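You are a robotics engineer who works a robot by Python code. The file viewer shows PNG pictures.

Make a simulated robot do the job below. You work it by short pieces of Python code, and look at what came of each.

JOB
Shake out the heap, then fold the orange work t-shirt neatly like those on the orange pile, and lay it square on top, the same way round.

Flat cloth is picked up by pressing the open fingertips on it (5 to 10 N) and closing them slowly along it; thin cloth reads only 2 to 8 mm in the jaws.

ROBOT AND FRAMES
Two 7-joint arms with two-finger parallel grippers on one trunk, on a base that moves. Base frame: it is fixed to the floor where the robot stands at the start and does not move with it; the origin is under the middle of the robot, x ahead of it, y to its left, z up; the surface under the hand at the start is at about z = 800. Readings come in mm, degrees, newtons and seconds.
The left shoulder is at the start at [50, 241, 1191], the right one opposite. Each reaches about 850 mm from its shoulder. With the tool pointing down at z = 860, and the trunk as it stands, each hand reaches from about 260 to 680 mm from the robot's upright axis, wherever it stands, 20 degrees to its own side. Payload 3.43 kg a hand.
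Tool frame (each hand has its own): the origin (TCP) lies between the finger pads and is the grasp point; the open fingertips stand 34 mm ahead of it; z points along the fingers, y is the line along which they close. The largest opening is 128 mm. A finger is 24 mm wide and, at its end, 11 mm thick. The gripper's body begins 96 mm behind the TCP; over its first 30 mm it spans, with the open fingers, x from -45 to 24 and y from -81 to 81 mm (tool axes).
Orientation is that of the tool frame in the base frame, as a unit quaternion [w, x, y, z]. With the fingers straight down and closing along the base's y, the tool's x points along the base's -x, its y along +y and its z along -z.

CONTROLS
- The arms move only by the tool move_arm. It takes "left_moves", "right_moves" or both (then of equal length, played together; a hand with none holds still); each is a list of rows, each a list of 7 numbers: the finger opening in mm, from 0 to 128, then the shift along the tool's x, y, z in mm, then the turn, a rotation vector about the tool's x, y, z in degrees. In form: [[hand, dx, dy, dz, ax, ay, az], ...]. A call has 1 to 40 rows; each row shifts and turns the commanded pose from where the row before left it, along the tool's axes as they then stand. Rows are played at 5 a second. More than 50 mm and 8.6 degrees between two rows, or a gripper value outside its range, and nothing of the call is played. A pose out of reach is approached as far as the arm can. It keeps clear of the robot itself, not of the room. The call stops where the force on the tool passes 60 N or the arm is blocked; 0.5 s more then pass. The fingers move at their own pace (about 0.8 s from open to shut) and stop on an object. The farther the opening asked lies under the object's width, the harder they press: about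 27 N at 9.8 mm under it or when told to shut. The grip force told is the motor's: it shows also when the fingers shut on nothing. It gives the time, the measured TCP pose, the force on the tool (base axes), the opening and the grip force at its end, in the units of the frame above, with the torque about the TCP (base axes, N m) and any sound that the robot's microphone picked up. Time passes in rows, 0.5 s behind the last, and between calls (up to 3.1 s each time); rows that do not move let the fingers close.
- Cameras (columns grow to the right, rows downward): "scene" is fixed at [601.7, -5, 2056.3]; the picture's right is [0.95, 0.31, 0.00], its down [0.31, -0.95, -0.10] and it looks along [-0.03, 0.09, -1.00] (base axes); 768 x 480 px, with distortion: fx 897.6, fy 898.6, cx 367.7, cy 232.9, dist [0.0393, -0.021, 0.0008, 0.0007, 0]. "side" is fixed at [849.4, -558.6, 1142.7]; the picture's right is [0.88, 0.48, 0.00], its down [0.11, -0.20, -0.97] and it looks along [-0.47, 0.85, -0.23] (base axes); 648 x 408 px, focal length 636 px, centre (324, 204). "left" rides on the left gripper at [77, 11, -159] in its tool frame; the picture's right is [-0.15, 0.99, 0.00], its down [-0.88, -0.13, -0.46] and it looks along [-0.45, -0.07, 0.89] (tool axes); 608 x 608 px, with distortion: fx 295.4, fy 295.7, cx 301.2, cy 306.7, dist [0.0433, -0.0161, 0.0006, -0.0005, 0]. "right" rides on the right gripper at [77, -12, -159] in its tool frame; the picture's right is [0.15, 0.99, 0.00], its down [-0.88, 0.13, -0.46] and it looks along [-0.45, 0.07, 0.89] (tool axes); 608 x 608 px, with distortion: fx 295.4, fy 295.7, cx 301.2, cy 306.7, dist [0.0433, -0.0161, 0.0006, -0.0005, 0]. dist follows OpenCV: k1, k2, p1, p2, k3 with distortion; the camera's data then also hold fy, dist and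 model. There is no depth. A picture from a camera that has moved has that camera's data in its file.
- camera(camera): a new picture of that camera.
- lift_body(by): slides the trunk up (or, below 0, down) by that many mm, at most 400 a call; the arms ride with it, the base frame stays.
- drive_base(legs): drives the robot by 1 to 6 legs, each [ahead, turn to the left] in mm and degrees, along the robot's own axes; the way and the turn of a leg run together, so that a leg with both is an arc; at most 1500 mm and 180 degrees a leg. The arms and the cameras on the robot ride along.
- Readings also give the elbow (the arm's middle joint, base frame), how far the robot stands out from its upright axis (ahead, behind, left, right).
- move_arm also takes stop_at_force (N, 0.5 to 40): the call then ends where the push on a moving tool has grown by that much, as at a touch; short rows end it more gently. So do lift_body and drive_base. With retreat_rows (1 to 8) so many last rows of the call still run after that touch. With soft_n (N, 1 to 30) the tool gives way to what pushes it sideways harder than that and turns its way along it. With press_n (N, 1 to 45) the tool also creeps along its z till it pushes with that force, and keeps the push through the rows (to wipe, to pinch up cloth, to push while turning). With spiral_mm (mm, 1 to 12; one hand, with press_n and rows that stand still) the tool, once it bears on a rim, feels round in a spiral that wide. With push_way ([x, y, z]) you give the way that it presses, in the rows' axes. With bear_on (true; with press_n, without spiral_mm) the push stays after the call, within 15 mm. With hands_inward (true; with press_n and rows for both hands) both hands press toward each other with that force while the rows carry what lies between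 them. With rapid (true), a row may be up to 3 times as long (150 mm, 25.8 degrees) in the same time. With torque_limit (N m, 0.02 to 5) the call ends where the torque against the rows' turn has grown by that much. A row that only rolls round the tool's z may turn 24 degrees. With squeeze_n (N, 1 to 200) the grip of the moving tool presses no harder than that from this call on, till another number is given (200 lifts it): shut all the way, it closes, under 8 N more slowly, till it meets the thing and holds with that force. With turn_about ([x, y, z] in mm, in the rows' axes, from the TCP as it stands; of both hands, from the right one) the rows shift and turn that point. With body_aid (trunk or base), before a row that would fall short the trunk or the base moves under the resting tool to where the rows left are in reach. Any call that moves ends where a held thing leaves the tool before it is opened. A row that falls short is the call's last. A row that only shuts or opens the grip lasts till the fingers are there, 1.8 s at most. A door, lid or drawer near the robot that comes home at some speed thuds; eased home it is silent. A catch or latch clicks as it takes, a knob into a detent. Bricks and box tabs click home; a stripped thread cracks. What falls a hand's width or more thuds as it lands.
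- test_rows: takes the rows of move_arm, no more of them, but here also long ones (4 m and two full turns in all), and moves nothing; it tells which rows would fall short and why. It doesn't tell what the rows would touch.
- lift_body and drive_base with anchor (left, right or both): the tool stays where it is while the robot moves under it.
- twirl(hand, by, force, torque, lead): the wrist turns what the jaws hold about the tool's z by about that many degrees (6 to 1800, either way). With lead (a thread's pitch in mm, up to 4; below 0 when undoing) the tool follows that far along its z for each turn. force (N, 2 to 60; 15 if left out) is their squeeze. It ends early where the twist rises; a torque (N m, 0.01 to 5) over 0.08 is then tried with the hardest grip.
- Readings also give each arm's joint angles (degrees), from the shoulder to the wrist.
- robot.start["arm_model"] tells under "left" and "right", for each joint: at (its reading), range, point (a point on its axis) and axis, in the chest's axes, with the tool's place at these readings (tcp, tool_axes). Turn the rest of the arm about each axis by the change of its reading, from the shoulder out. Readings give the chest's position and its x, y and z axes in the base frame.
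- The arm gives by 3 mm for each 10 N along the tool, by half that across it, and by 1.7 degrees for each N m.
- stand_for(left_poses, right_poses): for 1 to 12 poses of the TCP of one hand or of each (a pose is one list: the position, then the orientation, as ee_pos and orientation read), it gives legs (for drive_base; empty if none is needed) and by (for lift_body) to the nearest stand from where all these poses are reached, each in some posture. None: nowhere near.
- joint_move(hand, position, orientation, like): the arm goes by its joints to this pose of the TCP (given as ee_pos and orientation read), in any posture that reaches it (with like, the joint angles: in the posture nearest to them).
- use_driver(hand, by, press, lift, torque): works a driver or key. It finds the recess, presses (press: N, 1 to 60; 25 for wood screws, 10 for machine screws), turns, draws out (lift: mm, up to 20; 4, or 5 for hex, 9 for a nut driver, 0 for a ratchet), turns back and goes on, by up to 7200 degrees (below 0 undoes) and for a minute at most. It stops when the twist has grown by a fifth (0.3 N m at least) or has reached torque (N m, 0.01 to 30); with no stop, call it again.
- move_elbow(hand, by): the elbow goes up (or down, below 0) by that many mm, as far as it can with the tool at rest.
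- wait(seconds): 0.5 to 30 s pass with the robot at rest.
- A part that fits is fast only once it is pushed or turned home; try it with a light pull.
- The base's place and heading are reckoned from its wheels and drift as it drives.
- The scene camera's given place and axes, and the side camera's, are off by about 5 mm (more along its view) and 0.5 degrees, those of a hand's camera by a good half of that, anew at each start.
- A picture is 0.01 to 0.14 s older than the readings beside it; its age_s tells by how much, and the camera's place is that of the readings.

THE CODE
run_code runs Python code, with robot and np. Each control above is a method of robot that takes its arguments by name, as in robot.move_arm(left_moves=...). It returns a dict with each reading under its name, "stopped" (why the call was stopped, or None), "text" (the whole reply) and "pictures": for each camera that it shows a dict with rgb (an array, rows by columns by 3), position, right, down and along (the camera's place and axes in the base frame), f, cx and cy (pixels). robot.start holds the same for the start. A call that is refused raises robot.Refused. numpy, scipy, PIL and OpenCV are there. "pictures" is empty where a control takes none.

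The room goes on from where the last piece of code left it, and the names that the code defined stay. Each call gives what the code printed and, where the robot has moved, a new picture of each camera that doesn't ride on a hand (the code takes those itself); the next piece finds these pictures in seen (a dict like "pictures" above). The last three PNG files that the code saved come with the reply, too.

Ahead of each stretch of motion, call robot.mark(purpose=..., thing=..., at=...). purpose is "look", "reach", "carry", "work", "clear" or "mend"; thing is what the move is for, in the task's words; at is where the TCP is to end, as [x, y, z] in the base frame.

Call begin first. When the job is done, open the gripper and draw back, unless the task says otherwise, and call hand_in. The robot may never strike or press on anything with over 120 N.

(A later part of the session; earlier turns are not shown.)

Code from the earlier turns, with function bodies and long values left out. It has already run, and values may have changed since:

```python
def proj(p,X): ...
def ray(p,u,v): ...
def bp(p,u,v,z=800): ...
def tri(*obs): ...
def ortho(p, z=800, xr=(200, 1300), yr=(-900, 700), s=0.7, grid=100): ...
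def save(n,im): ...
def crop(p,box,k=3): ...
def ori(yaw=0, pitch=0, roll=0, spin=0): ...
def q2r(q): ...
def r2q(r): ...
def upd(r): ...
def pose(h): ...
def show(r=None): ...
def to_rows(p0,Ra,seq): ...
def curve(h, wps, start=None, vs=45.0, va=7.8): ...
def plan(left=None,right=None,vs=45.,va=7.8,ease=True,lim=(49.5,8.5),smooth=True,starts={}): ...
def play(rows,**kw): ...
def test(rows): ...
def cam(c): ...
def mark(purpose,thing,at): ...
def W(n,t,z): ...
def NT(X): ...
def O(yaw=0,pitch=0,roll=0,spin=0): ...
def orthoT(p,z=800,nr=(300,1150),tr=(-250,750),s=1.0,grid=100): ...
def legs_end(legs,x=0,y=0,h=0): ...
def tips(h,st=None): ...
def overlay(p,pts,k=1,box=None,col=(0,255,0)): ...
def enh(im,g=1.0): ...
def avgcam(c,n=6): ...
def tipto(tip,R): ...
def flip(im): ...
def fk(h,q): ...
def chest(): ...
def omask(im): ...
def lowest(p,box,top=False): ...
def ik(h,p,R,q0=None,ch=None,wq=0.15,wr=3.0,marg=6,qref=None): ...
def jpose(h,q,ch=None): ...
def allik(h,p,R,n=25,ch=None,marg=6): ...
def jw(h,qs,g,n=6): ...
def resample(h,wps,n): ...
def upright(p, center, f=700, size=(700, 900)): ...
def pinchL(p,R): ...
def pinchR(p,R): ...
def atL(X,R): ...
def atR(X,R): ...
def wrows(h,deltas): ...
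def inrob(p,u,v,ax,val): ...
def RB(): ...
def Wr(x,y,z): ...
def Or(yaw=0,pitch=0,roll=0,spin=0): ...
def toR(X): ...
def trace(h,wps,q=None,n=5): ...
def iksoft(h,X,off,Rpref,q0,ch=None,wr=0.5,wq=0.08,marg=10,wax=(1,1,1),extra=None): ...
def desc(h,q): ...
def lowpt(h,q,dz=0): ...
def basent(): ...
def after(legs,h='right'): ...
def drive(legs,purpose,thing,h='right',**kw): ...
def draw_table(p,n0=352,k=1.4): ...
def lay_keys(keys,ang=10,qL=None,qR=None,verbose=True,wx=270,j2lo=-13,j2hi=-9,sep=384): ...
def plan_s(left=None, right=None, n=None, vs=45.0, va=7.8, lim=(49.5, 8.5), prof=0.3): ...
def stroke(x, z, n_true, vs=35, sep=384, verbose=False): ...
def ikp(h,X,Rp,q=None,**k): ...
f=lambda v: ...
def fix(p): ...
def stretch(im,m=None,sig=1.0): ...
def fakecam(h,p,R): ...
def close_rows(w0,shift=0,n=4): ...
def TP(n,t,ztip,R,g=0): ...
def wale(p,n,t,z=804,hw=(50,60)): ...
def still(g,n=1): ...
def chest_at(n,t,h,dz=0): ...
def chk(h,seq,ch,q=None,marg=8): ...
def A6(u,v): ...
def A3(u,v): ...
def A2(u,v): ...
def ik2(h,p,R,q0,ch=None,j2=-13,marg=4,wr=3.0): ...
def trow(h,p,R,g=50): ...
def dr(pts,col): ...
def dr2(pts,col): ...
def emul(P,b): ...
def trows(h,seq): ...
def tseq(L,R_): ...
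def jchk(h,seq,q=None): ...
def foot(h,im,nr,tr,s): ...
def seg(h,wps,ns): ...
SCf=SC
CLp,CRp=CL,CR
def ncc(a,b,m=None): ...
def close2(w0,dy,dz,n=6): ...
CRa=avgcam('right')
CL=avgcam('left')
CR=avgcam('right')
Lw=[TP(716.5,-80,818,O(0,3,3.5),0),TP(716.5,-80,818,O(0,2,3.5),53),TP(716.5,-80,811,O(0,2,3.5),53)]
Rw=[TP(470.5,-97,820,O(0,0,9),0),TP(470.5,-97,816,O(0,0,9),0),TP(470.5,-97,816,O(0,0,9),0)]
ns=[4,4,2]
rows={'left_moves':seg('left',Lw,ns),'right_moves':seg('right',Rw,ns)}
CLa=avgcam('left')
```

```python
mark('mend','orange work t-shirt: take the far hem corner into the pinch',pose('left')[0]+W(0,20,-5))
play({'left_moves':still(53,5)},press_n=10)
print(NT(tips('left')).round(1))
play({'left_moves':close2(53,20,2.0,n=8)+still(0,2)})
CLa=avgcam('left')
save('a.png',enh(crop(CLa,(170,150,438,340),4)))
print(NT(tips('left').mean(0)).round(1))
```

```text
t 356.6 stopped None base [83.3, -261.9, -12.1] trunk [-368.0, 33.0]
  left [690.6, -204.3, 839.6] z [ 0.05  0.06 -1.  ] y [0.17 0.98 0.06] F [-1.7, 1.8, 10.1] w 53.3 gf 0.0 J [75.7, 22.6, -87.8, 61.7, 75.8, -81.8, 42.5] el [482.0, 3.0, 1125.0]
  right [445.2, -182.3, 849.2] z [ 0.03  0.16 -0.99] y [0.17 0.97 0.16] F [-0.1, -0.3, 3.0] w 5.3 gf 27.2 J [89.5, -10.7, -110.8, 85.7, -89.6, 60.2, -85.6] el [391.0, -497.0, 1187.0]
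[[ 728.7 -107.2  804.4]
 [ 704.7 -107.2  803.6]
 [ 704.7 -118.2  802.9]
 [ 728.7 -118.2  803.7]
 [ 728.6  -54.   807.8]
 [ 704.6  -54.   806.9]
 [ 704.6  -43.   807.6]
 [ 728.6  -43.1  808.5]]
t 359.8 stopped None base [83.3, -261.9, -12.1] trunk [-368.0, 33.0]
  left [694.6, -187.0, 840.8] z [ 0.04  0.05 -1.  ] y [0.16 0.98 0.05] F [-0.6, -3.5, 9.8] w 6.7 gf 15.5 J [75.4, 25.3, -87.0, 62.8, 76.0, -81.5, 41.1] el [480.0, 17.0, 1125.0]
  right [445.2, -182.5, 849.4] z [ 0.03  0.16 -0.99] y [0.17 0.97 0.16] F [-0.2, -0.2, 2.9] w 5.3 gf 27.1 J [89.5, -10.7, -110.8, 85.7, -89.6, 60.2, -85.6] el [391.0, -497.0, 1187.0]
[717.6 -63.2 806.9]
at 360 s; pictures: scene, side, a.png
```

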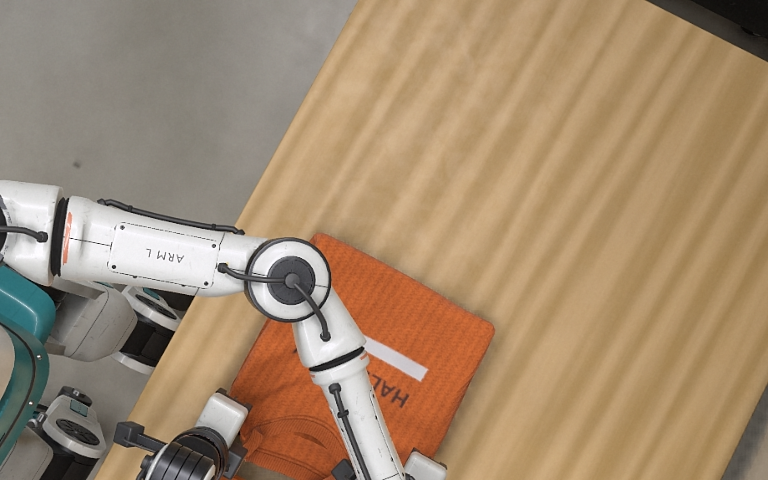

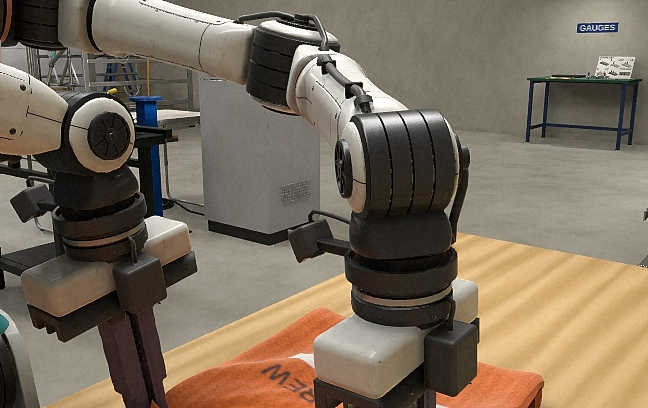

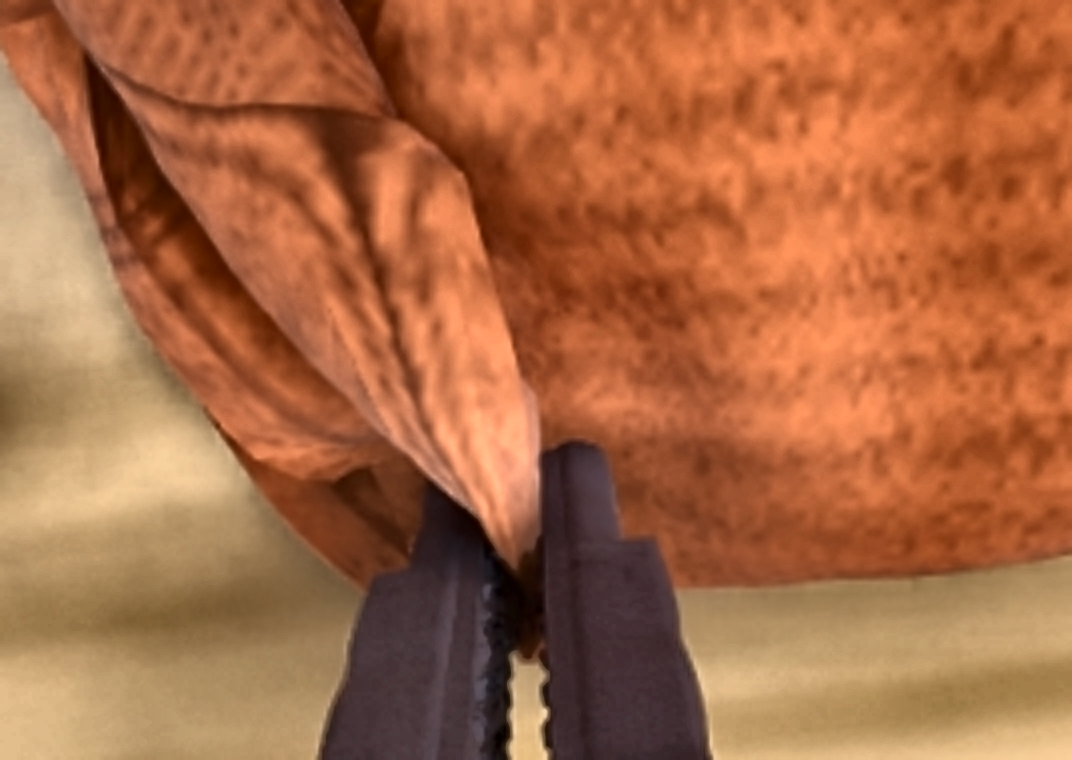

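```python
mark('carry','orange work t-shirt: to the orange pile',TP(717,-65,878,O(0,4,0))[0])
play({'left_moves':[[3.5,0,0,-2.5,0,0,0],[3.5,0,0,-1,0,0,0],[3.5,0,0,0,0,0,0]]+still(0,4)})
Lw=[TP(717,-66,872,O(0,4,0),0)]
Rw=[TP(470.5,-97,880,O(0,0,12),0)]
rows=plan_s(left=Lw,right=Rw,vs=18)
play(rows)
SC=avgcam('scene');SD=avgcam('side');CL=avgcam('left');CR=avgcam('right')
save('a.png',np.hstack([enh(crop(p,(120,60,488,380),2.1)) for p in (CL,CR)]))
```

```text
t 361.5 stopped None base [83.3, -261.9, -12.1] trunk [-368.0, 33.0]
  left [694.2, -185.7, 841.3] z [ 0.05  0.05 -1.  ] y [0.16 0.99 0.06] F [1.1, -2.4, 5.3] w 6.4 gf 15.4 J [75.5, 25.6, -87.0, 63.3, 75.9, -81.7, 41.4] el [480.0, 18.0, 1126.0]
  right [445.5, -182.4, 849.3] z [ 0.03  0.16 -0.99] y [0.17 0.97 0.16] F [-0.4, -0.1, 2.9] w 5.3 gf 26.9 J [89.5, -10.7, -110.8, 85.7, -89.6, 60.2, -85.6] el [391.0, -497.0, 1187.0]
t 363.1 stopped None base [83.3, -261.9, -12.1] trunk [-368.0, 33.0]
  left [692.8, -185.6, 902.9] z [ 0.07 -0.01 -1.  ] y [0.18 0.98 0.01] F [-0.1, -0.7, -0.8] w 5.0 gf 27.2 J [79.5, 30.2, -83.0, 71.0, 78.1, -86.0, 42.5] el [479.0, 42.0, 1149.0]
  right [445.5, -182.1, 913.3] z [ 0.03  0.19 -0.98] y [0.17 0.97 0.19] F [0.5, -0.5, -2.1] w 5.3 gf 27.1 J [95.4, -7.3, -104.3, 90.9, -85.7, 63.8, -85.1] el [391.0, -514.0, 1220.9]
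at 363 s; pictures: scene, side, a.png
```

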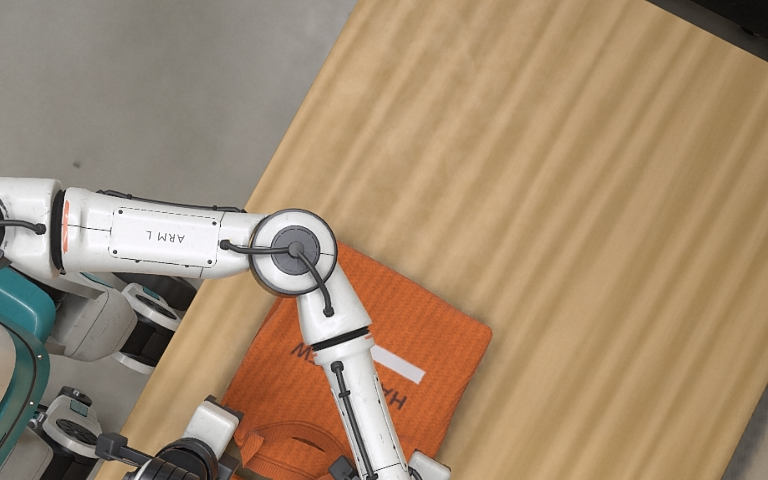

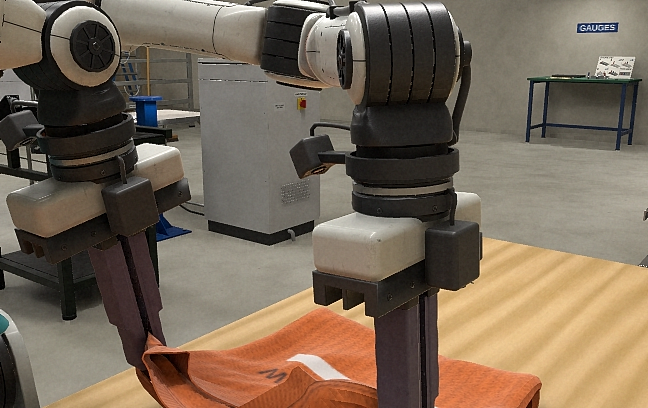

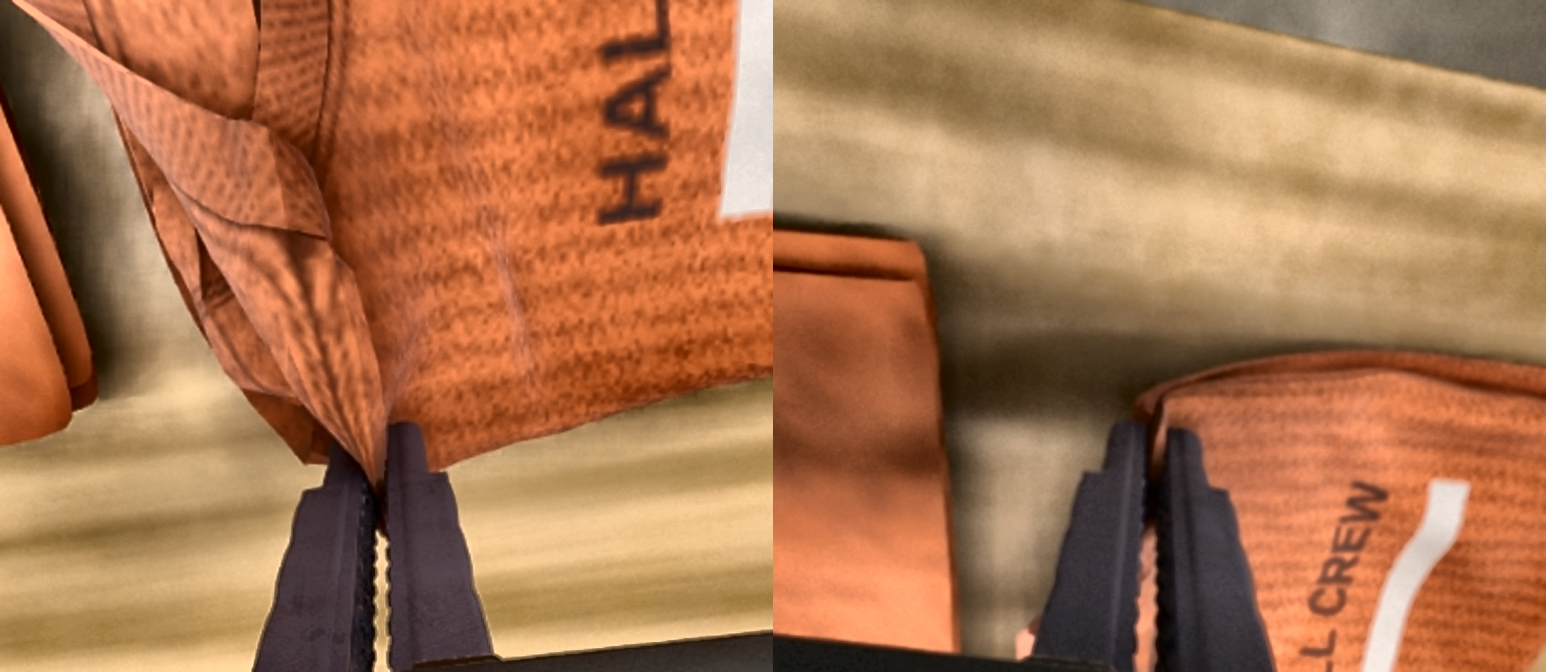

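```python
CLb=CL
print([NT(bp(CL,120+305/2.1,60+462/2.1,z)).round() for z in (803,820,840,860)])
Lw=[TP(717,-70,930,O(0,4,-4),0)]
Rw=[TP(470.5,-98,948,O(0,0,14),0)]
rows=plan_s(left=Lw,right=Rw,vs=18)
mark('carry','orange work t-shirt: to the orange pile',Lw[-1][0])
play(rows)
SC=avgcam('scene');SD=avgcam('side');CL=avgcam('left');CR=avgcam('right')
save('a.png',np.hstack([enh(crop(p,(120,60,488,380),2.1)) for p in (CL,CR)]))
save('b.png',enh(crop(SD,(100,230,560,408),3)))
```

```text
[array([ 743., -101.,  803.]), array([735., -98., 820.]), array([726., -94., 840.]), array([717., -90., 860.])]
t 364.8 stopped None base [83.3, -261.9, -12.1] trunk [-368.0, 33.0]
  left [692.2, -188.6, 964.0] z [ 0.06 -0.08 -0.99] y [ 0.18  0.98 -0.07] F [-0.3, 0.5, -2.0] w 5.0 gf 27.1 J [84.0, 32.6, -79.6, 73.3, 83.3, -89.6, 42.1] el [479.0, 54.0, 1173.0]
  right [445.4, -185.8, 980.8] z [ 0.04  0.24 -0.97] y [0.17 0.95 0.25] F [1.5, 0.3, -3.0] w 5.3 gf 27.1 J [100.6, -3.0, -97.5, 94.9, -81.2, 67.1, -85.5] el [385.0, -536.0, 1252.0]
at 365 s; pictures: scene, side, a.png, b.png
```

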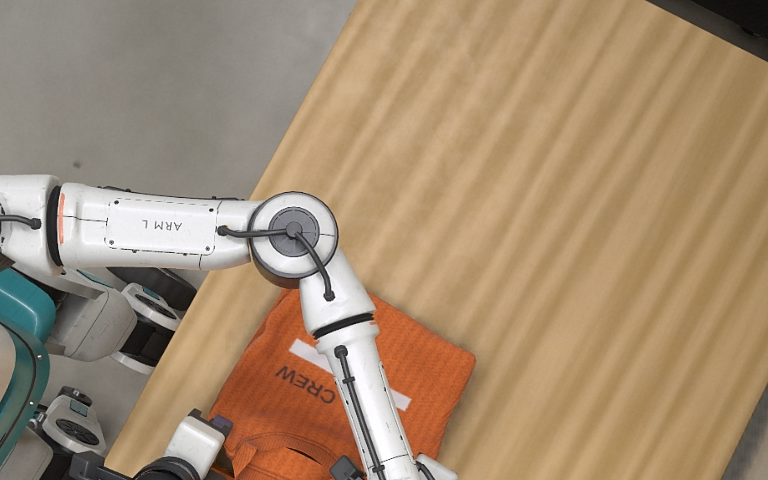

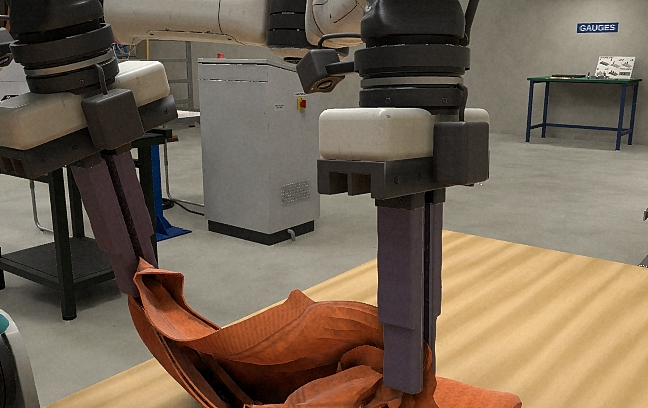

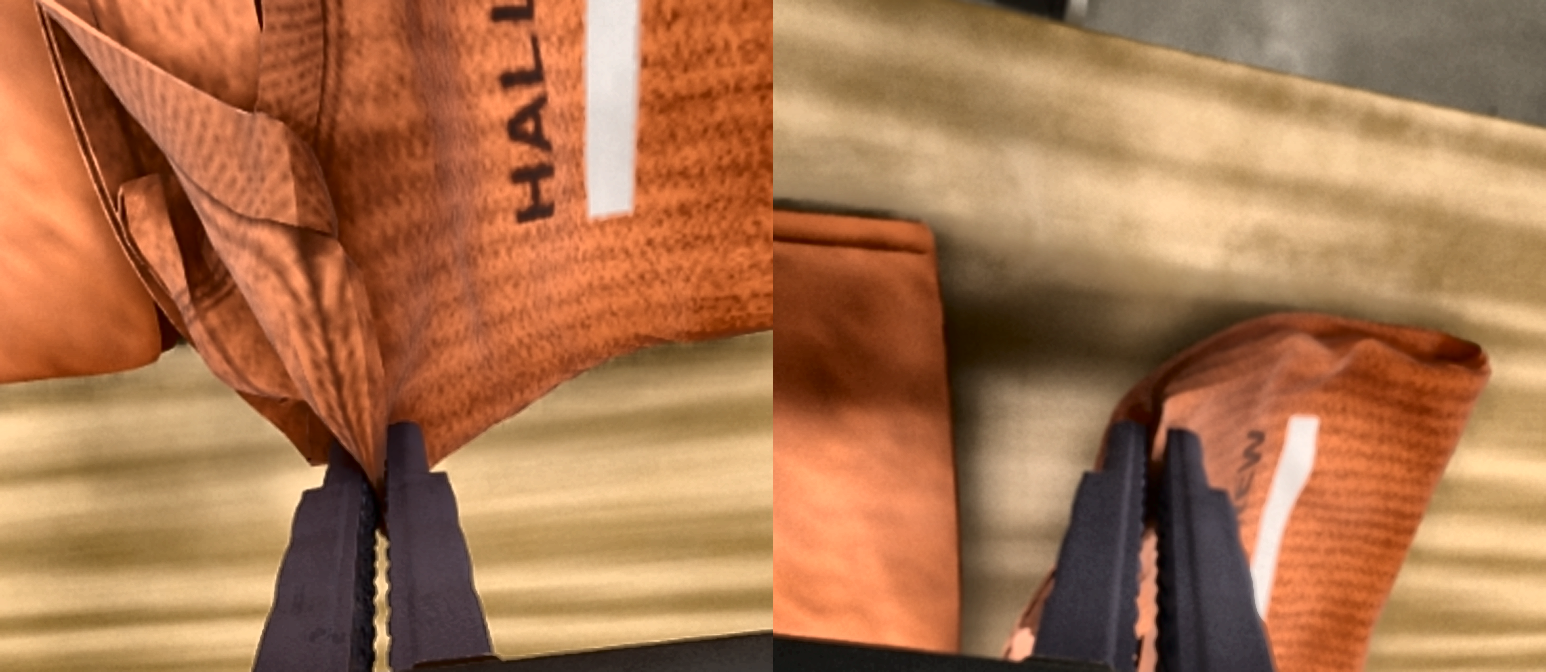

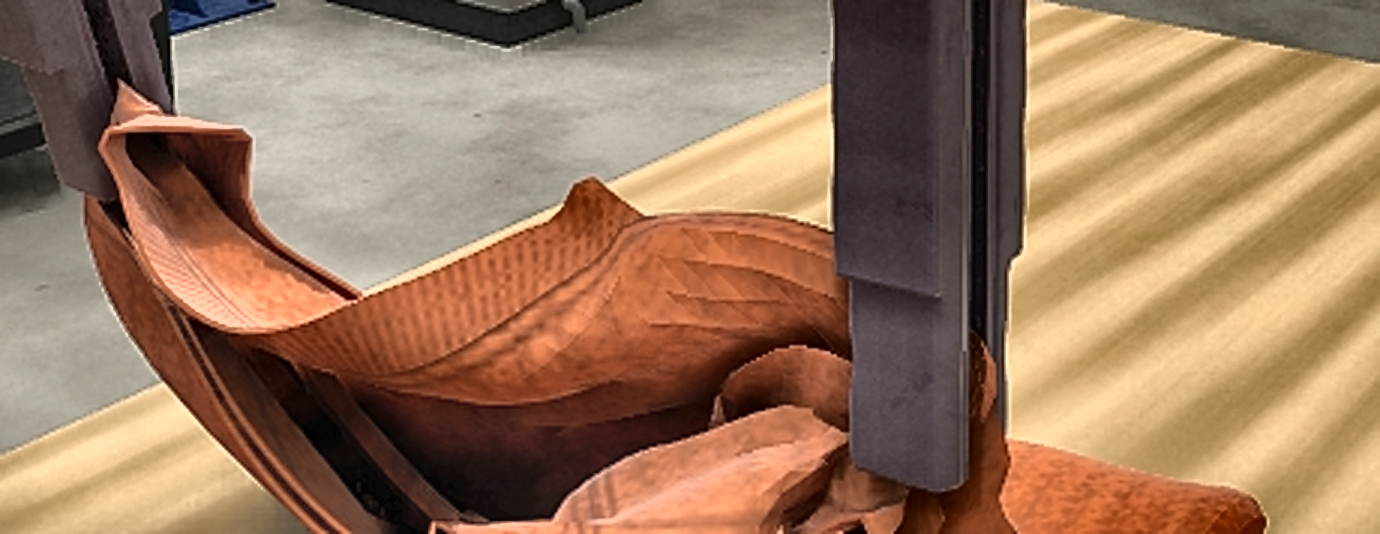

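```python
B0=tuple(basent())
TL=TP(700,-222,1130,O(0,12,-18));TR=TP(448,-228,1158,O(0,0,25))
for hd in (-30,-36):
    B2=(B0[0],B0[1],hd)
    Ls=[TP(712,-90,1040,O(0,8,-12)),TP(704,-130,1122,O(0,12,-18)),TL]+[emul(TL,(B0[0],B0[1],hd/2)),emul(TL,B2)]+[emul(P,B2) for P in (TP(699,-300,1020,O(0,8,-5)),TP(697,-419,868,O(0,6,8)),TP(697,-480,875,O(0,10,12)))]
    Rs=[TP(463,-115,1065,O(0,0,20)),TP(453,-145,1150,O(0,0,25)),TR]+[emul(TR,(B0[0],B0[1],hd/2)),emul(TR,B2)]+[emul(P,B2) for P in (TP(448,-320,1035,O(0,0,18)),TP(450,-451,868,O(0,0,12)),TP(450,-510,875,O(0,0,15)))]
    print(hd);jchk('left',Ls);jchk('right',Rs);tseq(Ls,Rs)
```

```text
-30
   left [ 574.  183. 1073.] e 0 [ 91.  35. -73.  77.  90. -94.  44.]
   left [ 565.  146. 1154.] e 0 [ 97.  33. -68.  78.  94. -95.  47.]
   left [ 565.   54. 1162.] e 0 [ 99.  21. -70.  73.  92. -94.  55.]
   left [ 539.  177. 1162.] e 0 [ 98.  41. -68.  89.  93. -96.  63.]
   left [ 475.  311. 1162.] e 0 [ 98.  64. -65. 104.  96. -99.  70.]
   left [ 518.  237. 1054.] e 0 [ 92.  46. -76.  96.  86. -98.  79.]
   left [581. 127. 901.] e 0 [ 82.  12. -88.  58.  75. -93.  77.]
   left [611.  71. 908.] e 0 [ 84.  -9. -91.  29.  73. -92.  69.]
   right [ 332.  130. 1097.] e 0 [108.   5. -85. 100. -72.  73. -87.]
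   right [ 323.   97. 1181.] e 0 [113.  14. -77. 102. -65.  78. -88.]
   right [ 321.   13. 1189.] e 0 [112.  28. -73. 112. -60.  82. -92.]
   right [ 310.   84. 1189.] e 0 [ 111.   14.  -73.  101.  -60.   82. -101.]
   right [ 278.  161. 1189.] e 0 [ 110.   -2.  -73.   88.  -59.   83. -113.]
   right [ 322.   85. 1067.] e 0 [ 101.   10.  -84.  102.  -69.   80. -118.]
   right [387. -24. 901.] e 0 [  88.   25. -100.  104.  -86.   71. -132.]
   right [418. -77. 908.] e 0 [  87.   34.  -98.  101.  -82.   72. -145.]
every row is in reach
-36
   left [ 574.  183. 1073.] e 0 [ 91.  35. -73.  77.  90. -94.  44.]
   left [ 565.  146. 1154.] e 0 [ 97.  33. -68.  78.  94. -95.  47.]
   left [ 565.   54. 1162.] e 0 [ 99.  21. -70.  73.  92. -94.  55.]
   left [ 529.  205. 1162.] e 0 [ 98.  45. -67.  92.  94. -97.  65.]
   left [ 439.  359. 1162.] e 0 [  99.   74.  -64.  109.   98. -101.   71.]
   left [ 491.  290. 1054.] e 0 [ 91.  56. -75. 102.  87. -99.  81.]
   left [565. 187. 901.] e 0 [ 81.  23. -87.  69.  76. -94.  82.]
   left [600. 135. 908.] e 0 [ 83.   6. -90.  47.  73. -95.  78.]
   right [ 332.  130. 1097.] e 0 [108.   5. -85. 100. -72.  73. -87.]
   right [ 323.   97. 1181.] e 0 [113.  14. -77. 102. -65.  78. -88.]
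   right [ 321.   13. 1189.] e 0 [112.  28. -73. 112. -60.  82. -92.]
   right [ 305.  100. 1189.] e 0 [ 110.   11.  -73.   98.  -60.   82. -104.]
   right [ 259.  189. 1189.] e 0 [ 111.   -8.  -72.   82.  -59.   85. -118.]
   right [ 311.  118. 1067.] e 0 [ 101.    3.  -84.   96.  -69.   80. -123.]
   right [388.  16. 901.] e 0 [  88.   17. -100.   98.  -84.   72. -137.]
   right [424. -33. 908.] e 0 [  88.   25.  -98.   95.  -80.   73. -149.]
every row is in reach
at 365 s; pictures: scene, side
```

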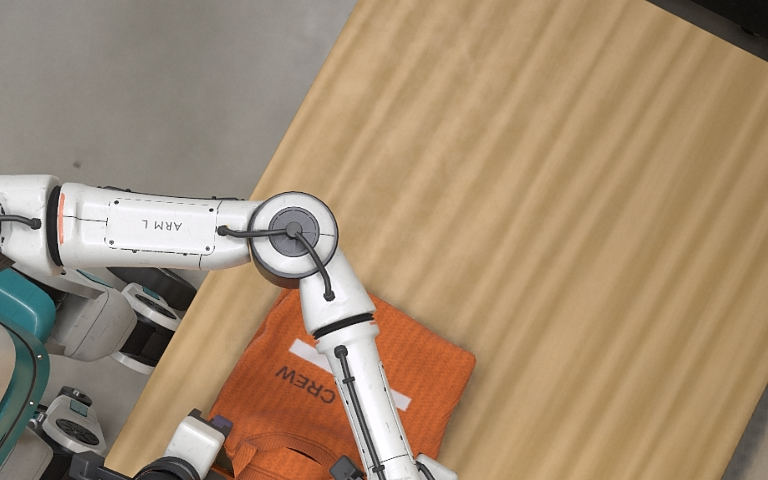

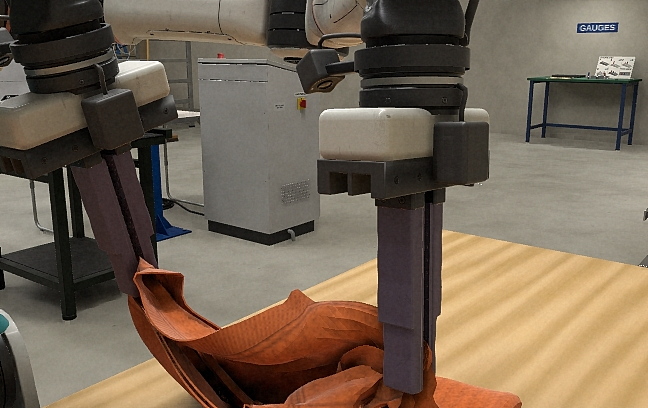

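```python
Lw=[TP(713,-85,1035,O(0,8,-10),0),TP(706,-120,1122,O(0,12,-15),0),TP(701,-200,1134,O(0,12,-16),0)]
Rw=[TP(462,-105,1060,O(0,0,19),0),TP(453,-130,1150,O(0,0,24),0),TP(448,-205,1163,O(0,0,25),0)]
rows=plan_s(left=Lw,right=Rw,vs=24);test(rows)
mark('carry','orange work t-shirt: to the orange pile',Lw[-1][0])
play(rows)
SC=avgcam('scene');SD=avgcam('side');CL=avgcam('left');CR=avgcam('right')
save('a.png',np.hstack([enh(crop(p,(0,0,608,450),1.25)) for p in (CL,CR)]))
for h in('left','right'):print(NT(tips(h).mean(0)).round(1))
```

```text
18 rows: every row is in reach
t 369.1 stopped None base [83.3, -261.9, -12.1] trunk [-368.0, 33.0]
  left [651.2, -306.8, 1165.9] z [ 0.15 -0.31 -0.94] y [ 0.22  0.94 -0.27] F [-1.2, -1.3, -1.5] w 4.9 gf 27.0 J [100.3, 22.4, -69.8, 73.1, 92.4, -95.9, 53.8] el [485.0, 2.0, 1257.0]
  right [404.6, -294.5, 1192.6] z [ 0.07  0.42 -0.91] y [0.16 0.89 0.42] F [1.4, 2.1, -0.3] w 5.3 gf 26.7 J [112.4, 24.0, -73.5, 108.4, -61.0, 81.4, -90.6] el [319.0, -670.0, 1313.0]
[ 700.9 -199.9 1133.9]
[ 449.1 -206.4 1161.8]
at 370 s; pictures: scene, side, a.png
```

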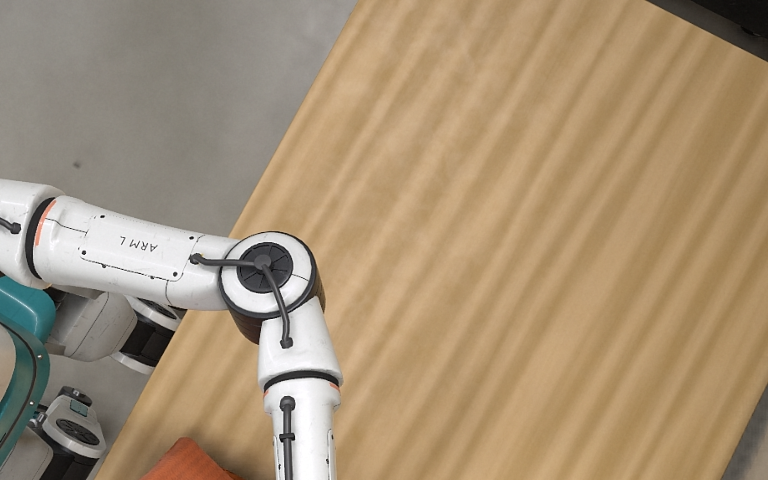

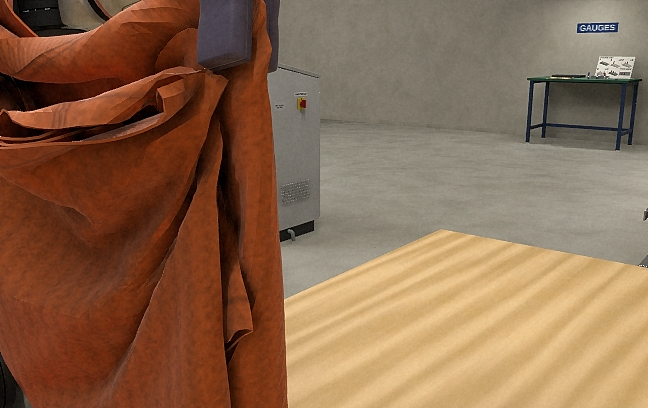

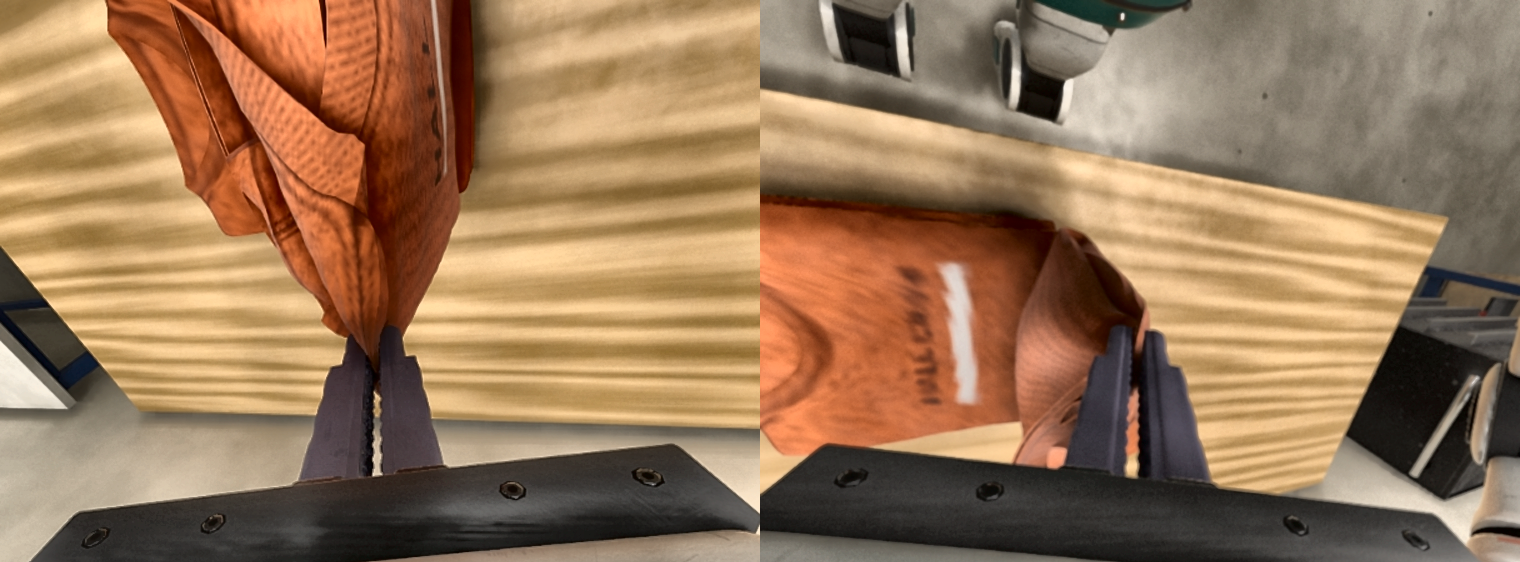

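```python
save('a.png',enh(crop(SC,(120,400,280,480),7)))
save('b.png',enh(crop(CR,(150,130,370,390),4)))
save('c.png',enh(crop(CL,(250,0,450,300),3.3)))
# scene offset in the present arm frame, from the shirt's collar tip seen before the lift
print('scene now-frame offset', (NT(bp(CLp,*proj(CLp,W(509,-158,820)),820))-NT(bp(fix(SCf),243.5,470.5,820))).round())
```

```text
scene now-frame offset [-19.  -2.   0.]
at 370 s; pictures: a.png, b.png, c.png
```

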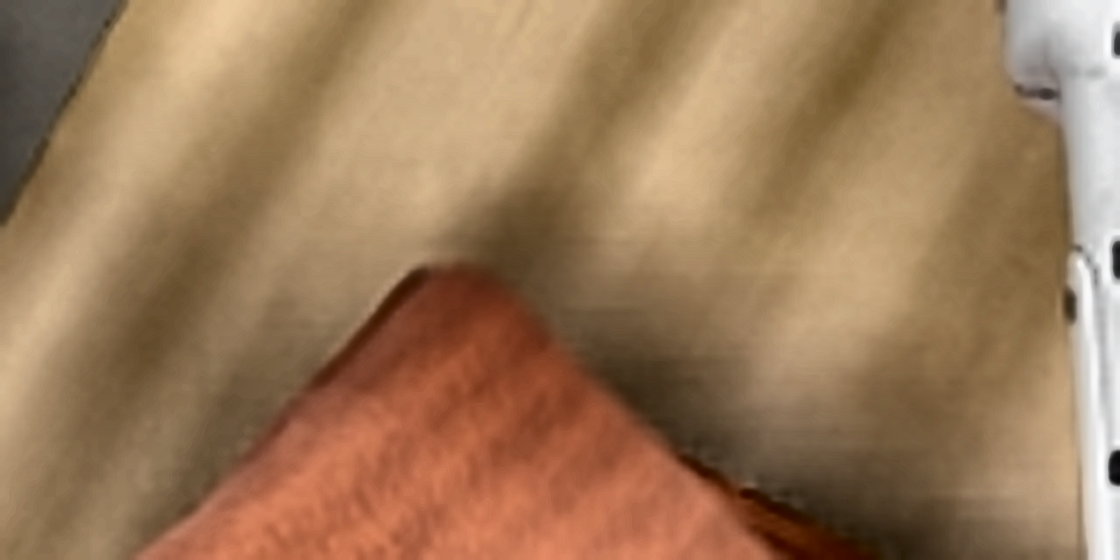

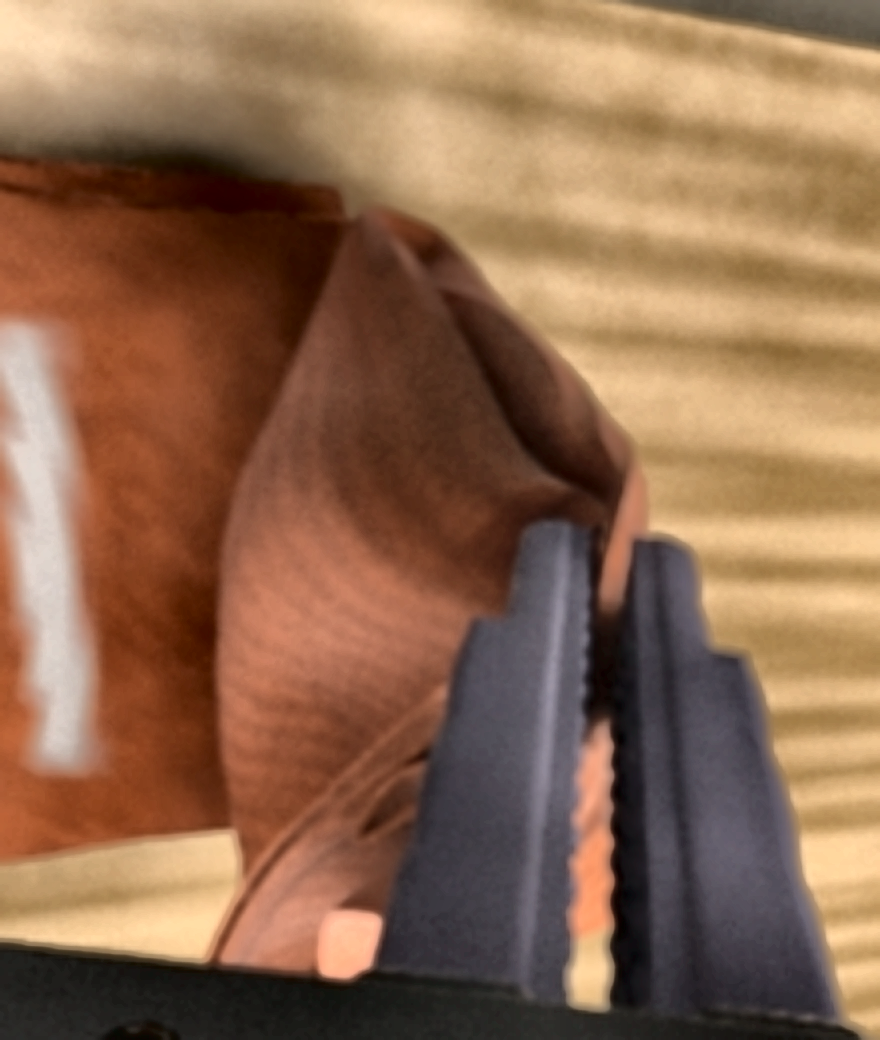

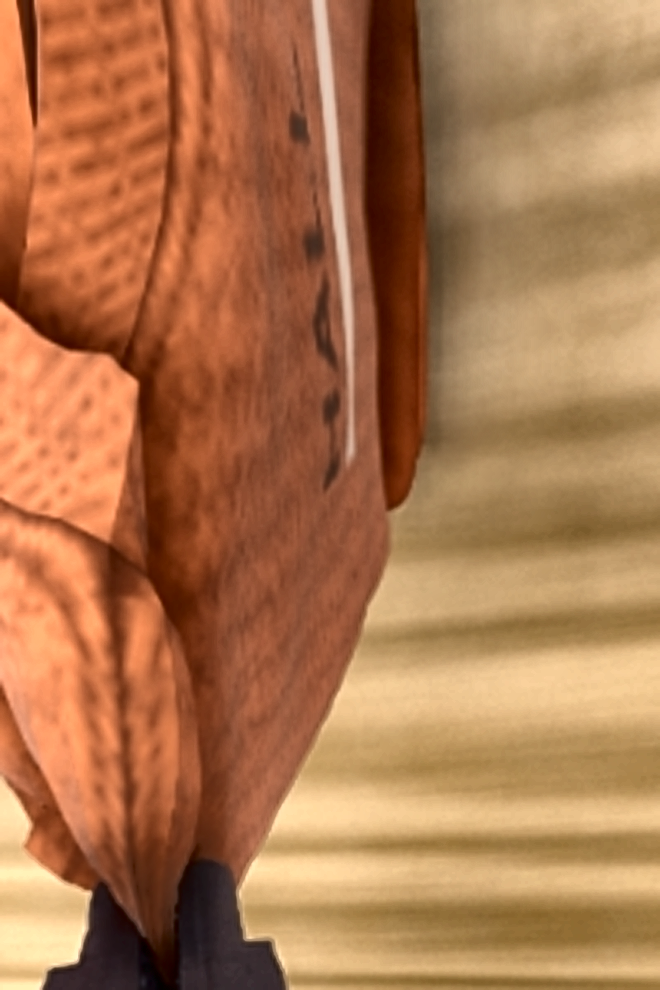

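```python
def fix2(p,dn=-17,dt=-2):
    q=fix(p);q['position']=q['position']+W(dn,dt,0);return q
X,e=tri((fix2(SC),120+455/7,400+268/7),(CR,150+415/4,130+222/4));print(NT(X).round(),e)
for z in (860,875,890,905):
    print(z,'scene',NT(bp(fix2(SC),120+455/7,400+268/7,z)).round(),'right',NT(bp(CR,150+415/4,130+222/4,z)).round(),NT(bp(CR,150+370/4,130+208/4,z)).round(),'left far',NT(bp(CL,250+388/3.3,545/3.3,z)).round(),'mid',NT(bp(CL,250+368/3.3,200/3.3,z)).round())
print('pile edge',NT(bp(CL,250+425/3.3,300/3.3,815)).round(),NT(CL['position']).round(),NT(CR['position']).round())
```

```text
[ 424. -150.  854.] [np.float64(0.29839647249945606), np.float64(0.29839647249952267)]
860 scene [ 425. -149.  860.] right [ 423. -152.  860.] [ 420. -169.  860.] left far [ 706. -176.  860.] mid [ 598. -177.  860.]
875 scene [ 427. -146.  875.] right [ 422. -157.  875.] [ 419. -174.  875.] left far [ 702. -175.  875.] mid [ 597. -176.  875.]
890 scene [ 429. -143.  890.] right [ 420. -161.  890.] [ 417. -178.  890.] left far [ 698. -173.  890.] mid [ 597. -174.  890.]
905 scene [ 431. -140.  905.] right [ 419. -166.  905.] [ 416. -182.  905.] left far [ 694. -172.  905.] mid [ 597. -173.  905.]
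pile edge [ 633. -162.  815.] [ 588. -135. 1296.] [ 372. -298. 1332.]
at 370 s; pictures: none, as the robot has not moved
```

```python
Lw=[TP(700,-238,1095,O(0,12,-14),0),TP(699,-283,1030,O(0,12,-16),0)]
Rw=[TP(449,-250,1118,O(0,0,21),0),TP(449,-300,1050,O(0,0,16),0)]
rows=plan_s(left=Lw,right=Rw,vs=20);test(rows)
mark('carry','orange work t-shirt: lay it on the orange pile',Lw[-1][0])
play(rows)
SC=avgcam('scene');SD=avgcam('side');CL=avgcam('left');CR=avgcam('right')
save('a.png',np.hstack([enh(crop(p,(0,0,608,450),1.25)) for p in (CL,CR)]))
save('b.png',enh(orthoT(CL,z=865,nr=(400,780),tr=(-400,-100),s=2.5,grid=50)))
save('c.png',enh(orthoT(CR,z=855,nr=(380,780),tr=(-560,-100),s=2.2,grid=50)))
for h in('left','right'):print(NT(tips(h).mean(0)).round(1))
```

```text
11 rows: every row is in reach
t 372.8 stopped None base [83.3, -261.9, -12.1] trunk [-368.0, 33.0]
  left [635.2, -388.5, 1062.0] z [ 0.15 -0.31 -0.94] y [ 0.23  0.93 -0.27] F [-1.9, 0.0, 0.2] w 4.9 gf 26.8 J [92.1, 14.3, -76.4, 74.5, 85.3, -84.1, 60.3] el [493.0, -44.0, 1211.0]
  right [389.1, -381.1, 1082.1] z [ 0.05  0.28 -0.96] y [0.16 0.95 0.28] F [-0.2, 1.6, -0.2] w 5.3 gf 27.4 J [104.4, 37.7, -81.6, 123.7, -69.7, 81.3, -94.2] el [287.0, -730.0, 1262.0]
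[ 699.3 -283.3 1030.1]
[ 448.8 -299.1 1049.5]
at 373 s; pictures: scene, side, a.png, b.png, c.png
```

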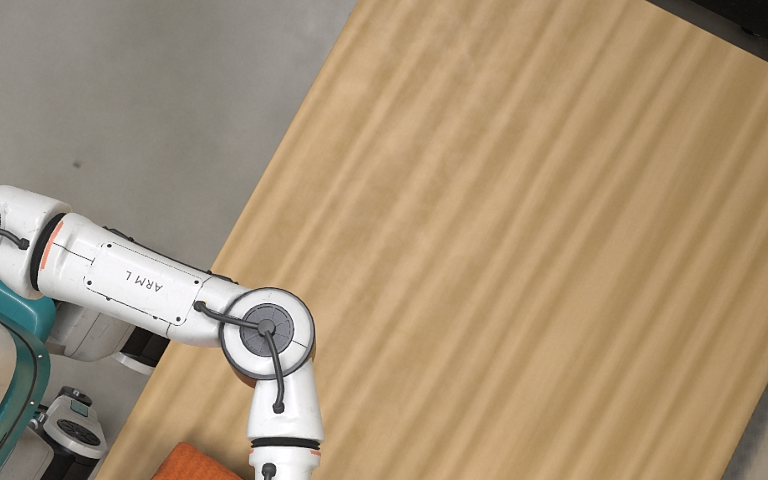

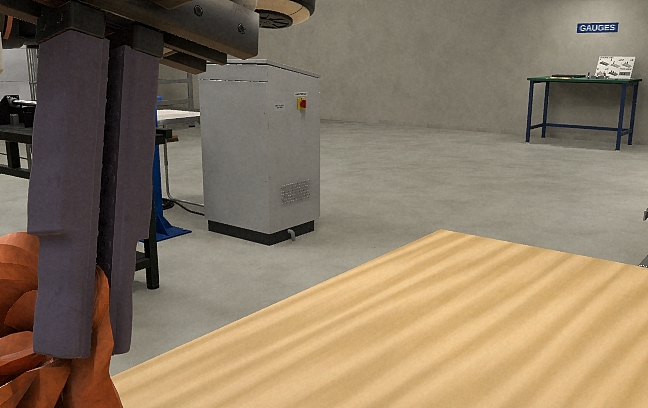

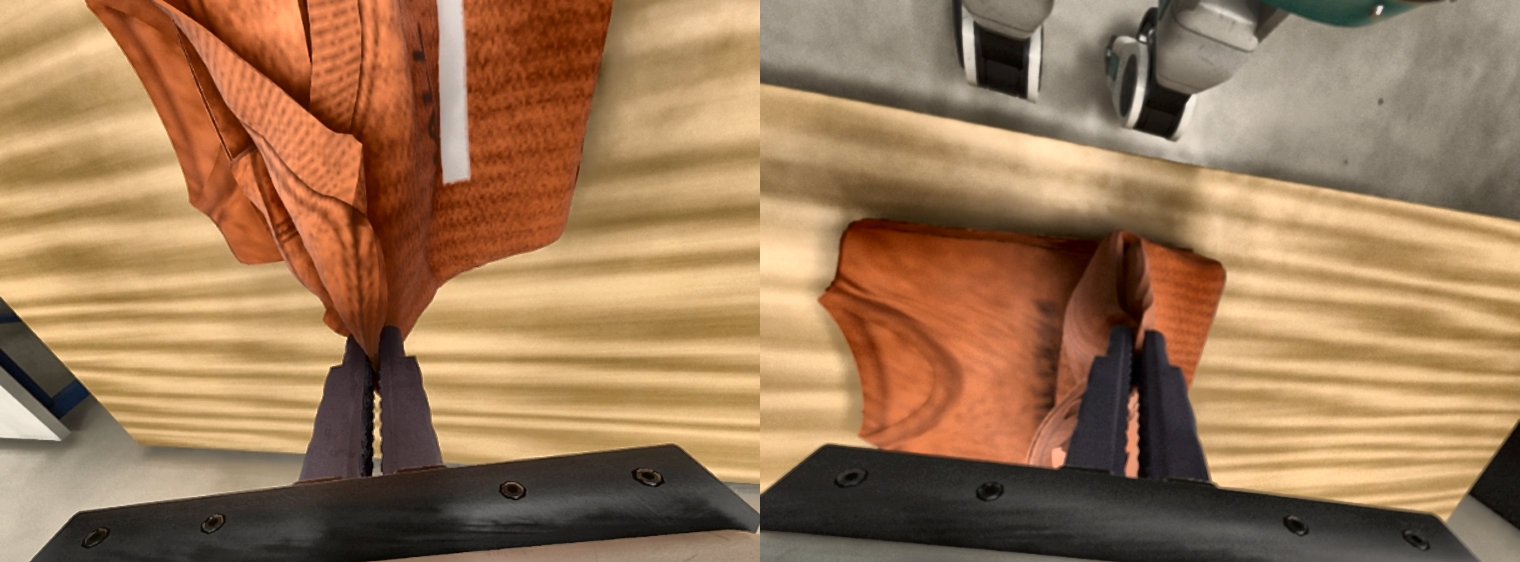

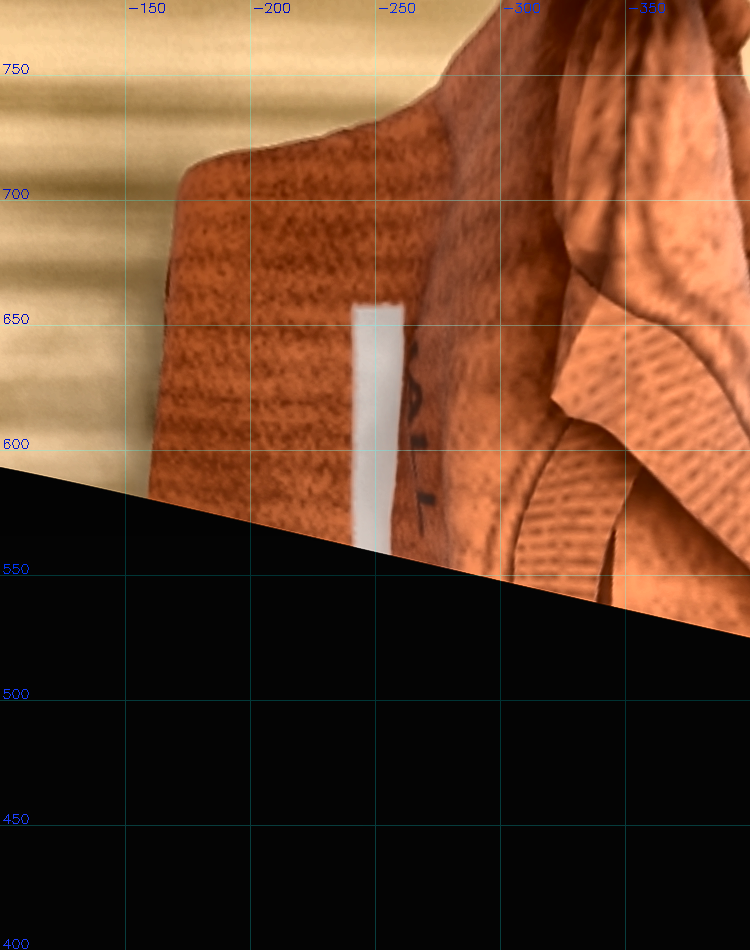

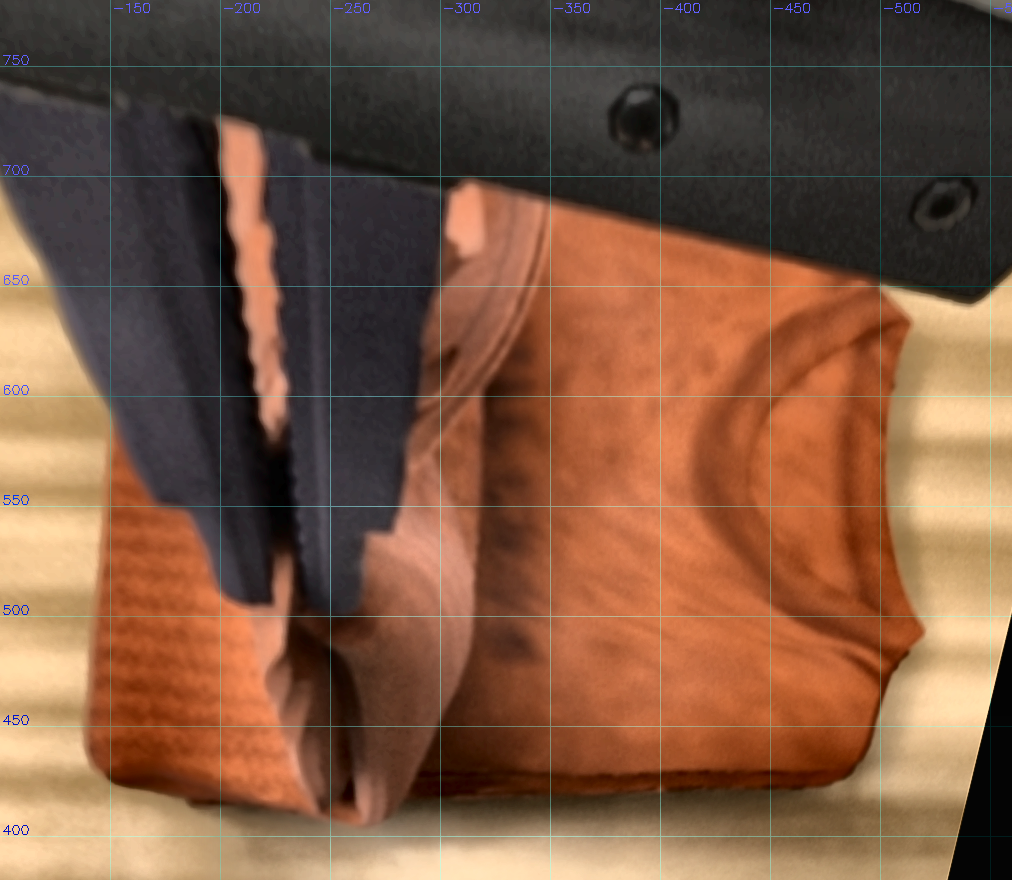

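```python
CRq=CR;CLq=CL
drive([[0,-30]],'carry','orange work t-shirt: lay it on the orange pile',h='left',anchor='both')
SC=avgcam('scene');SD=avgcam('side');CL=avgcam('left');CR=avgcam('right')
save('b.png',enh(orthoT(CL,z=865,nr=(500,780),tr=(-600,-100),s=2.2,grid=50)))
save('c.png',enh(orthoT(CR,z=855,nr=(380,780),tr=(-560,-100),s=2.2,grid=50)))
for h in('left','right'):print(NT(tips(h).mean(0)).round(1))
```

```text
t 378.1 stopped None base [81.9, -261.2, -43.0] trunk [-369.0, 32.0]
  left [632.9, -397.5, 1062.5] z [ 0.15 -0.31 -0.94] y [ 0.25  0.93 -0.27] F [-0.3, -0.4, 0.6] w 4.9 gf 27.1 J [88.2, 62.1, -71.6, 109.4, 86.2, -87.9, 76.8] el [583.0, -36.0, 1199.0]
  right [387.2, -386.1, 1082.3] z [ 0.05  0.27 -0.96] y [0.18 0.94 0.28] F [-1.6, -0.9, 0.1] w 5.3 gf 27.1 J [102.0, 2.6, -81.4, 96.5, -69.6, 83.3, -116.7] el [180.0, -674.0, 1265.0]
base n,t,h [ 125.5 -243.3  -33.1]
[ 698.5 -292.6 1030.6]
[ 447.7 -304.5 1049.6]
at 379 s; pictures: scene, side, b.png, c.png
```

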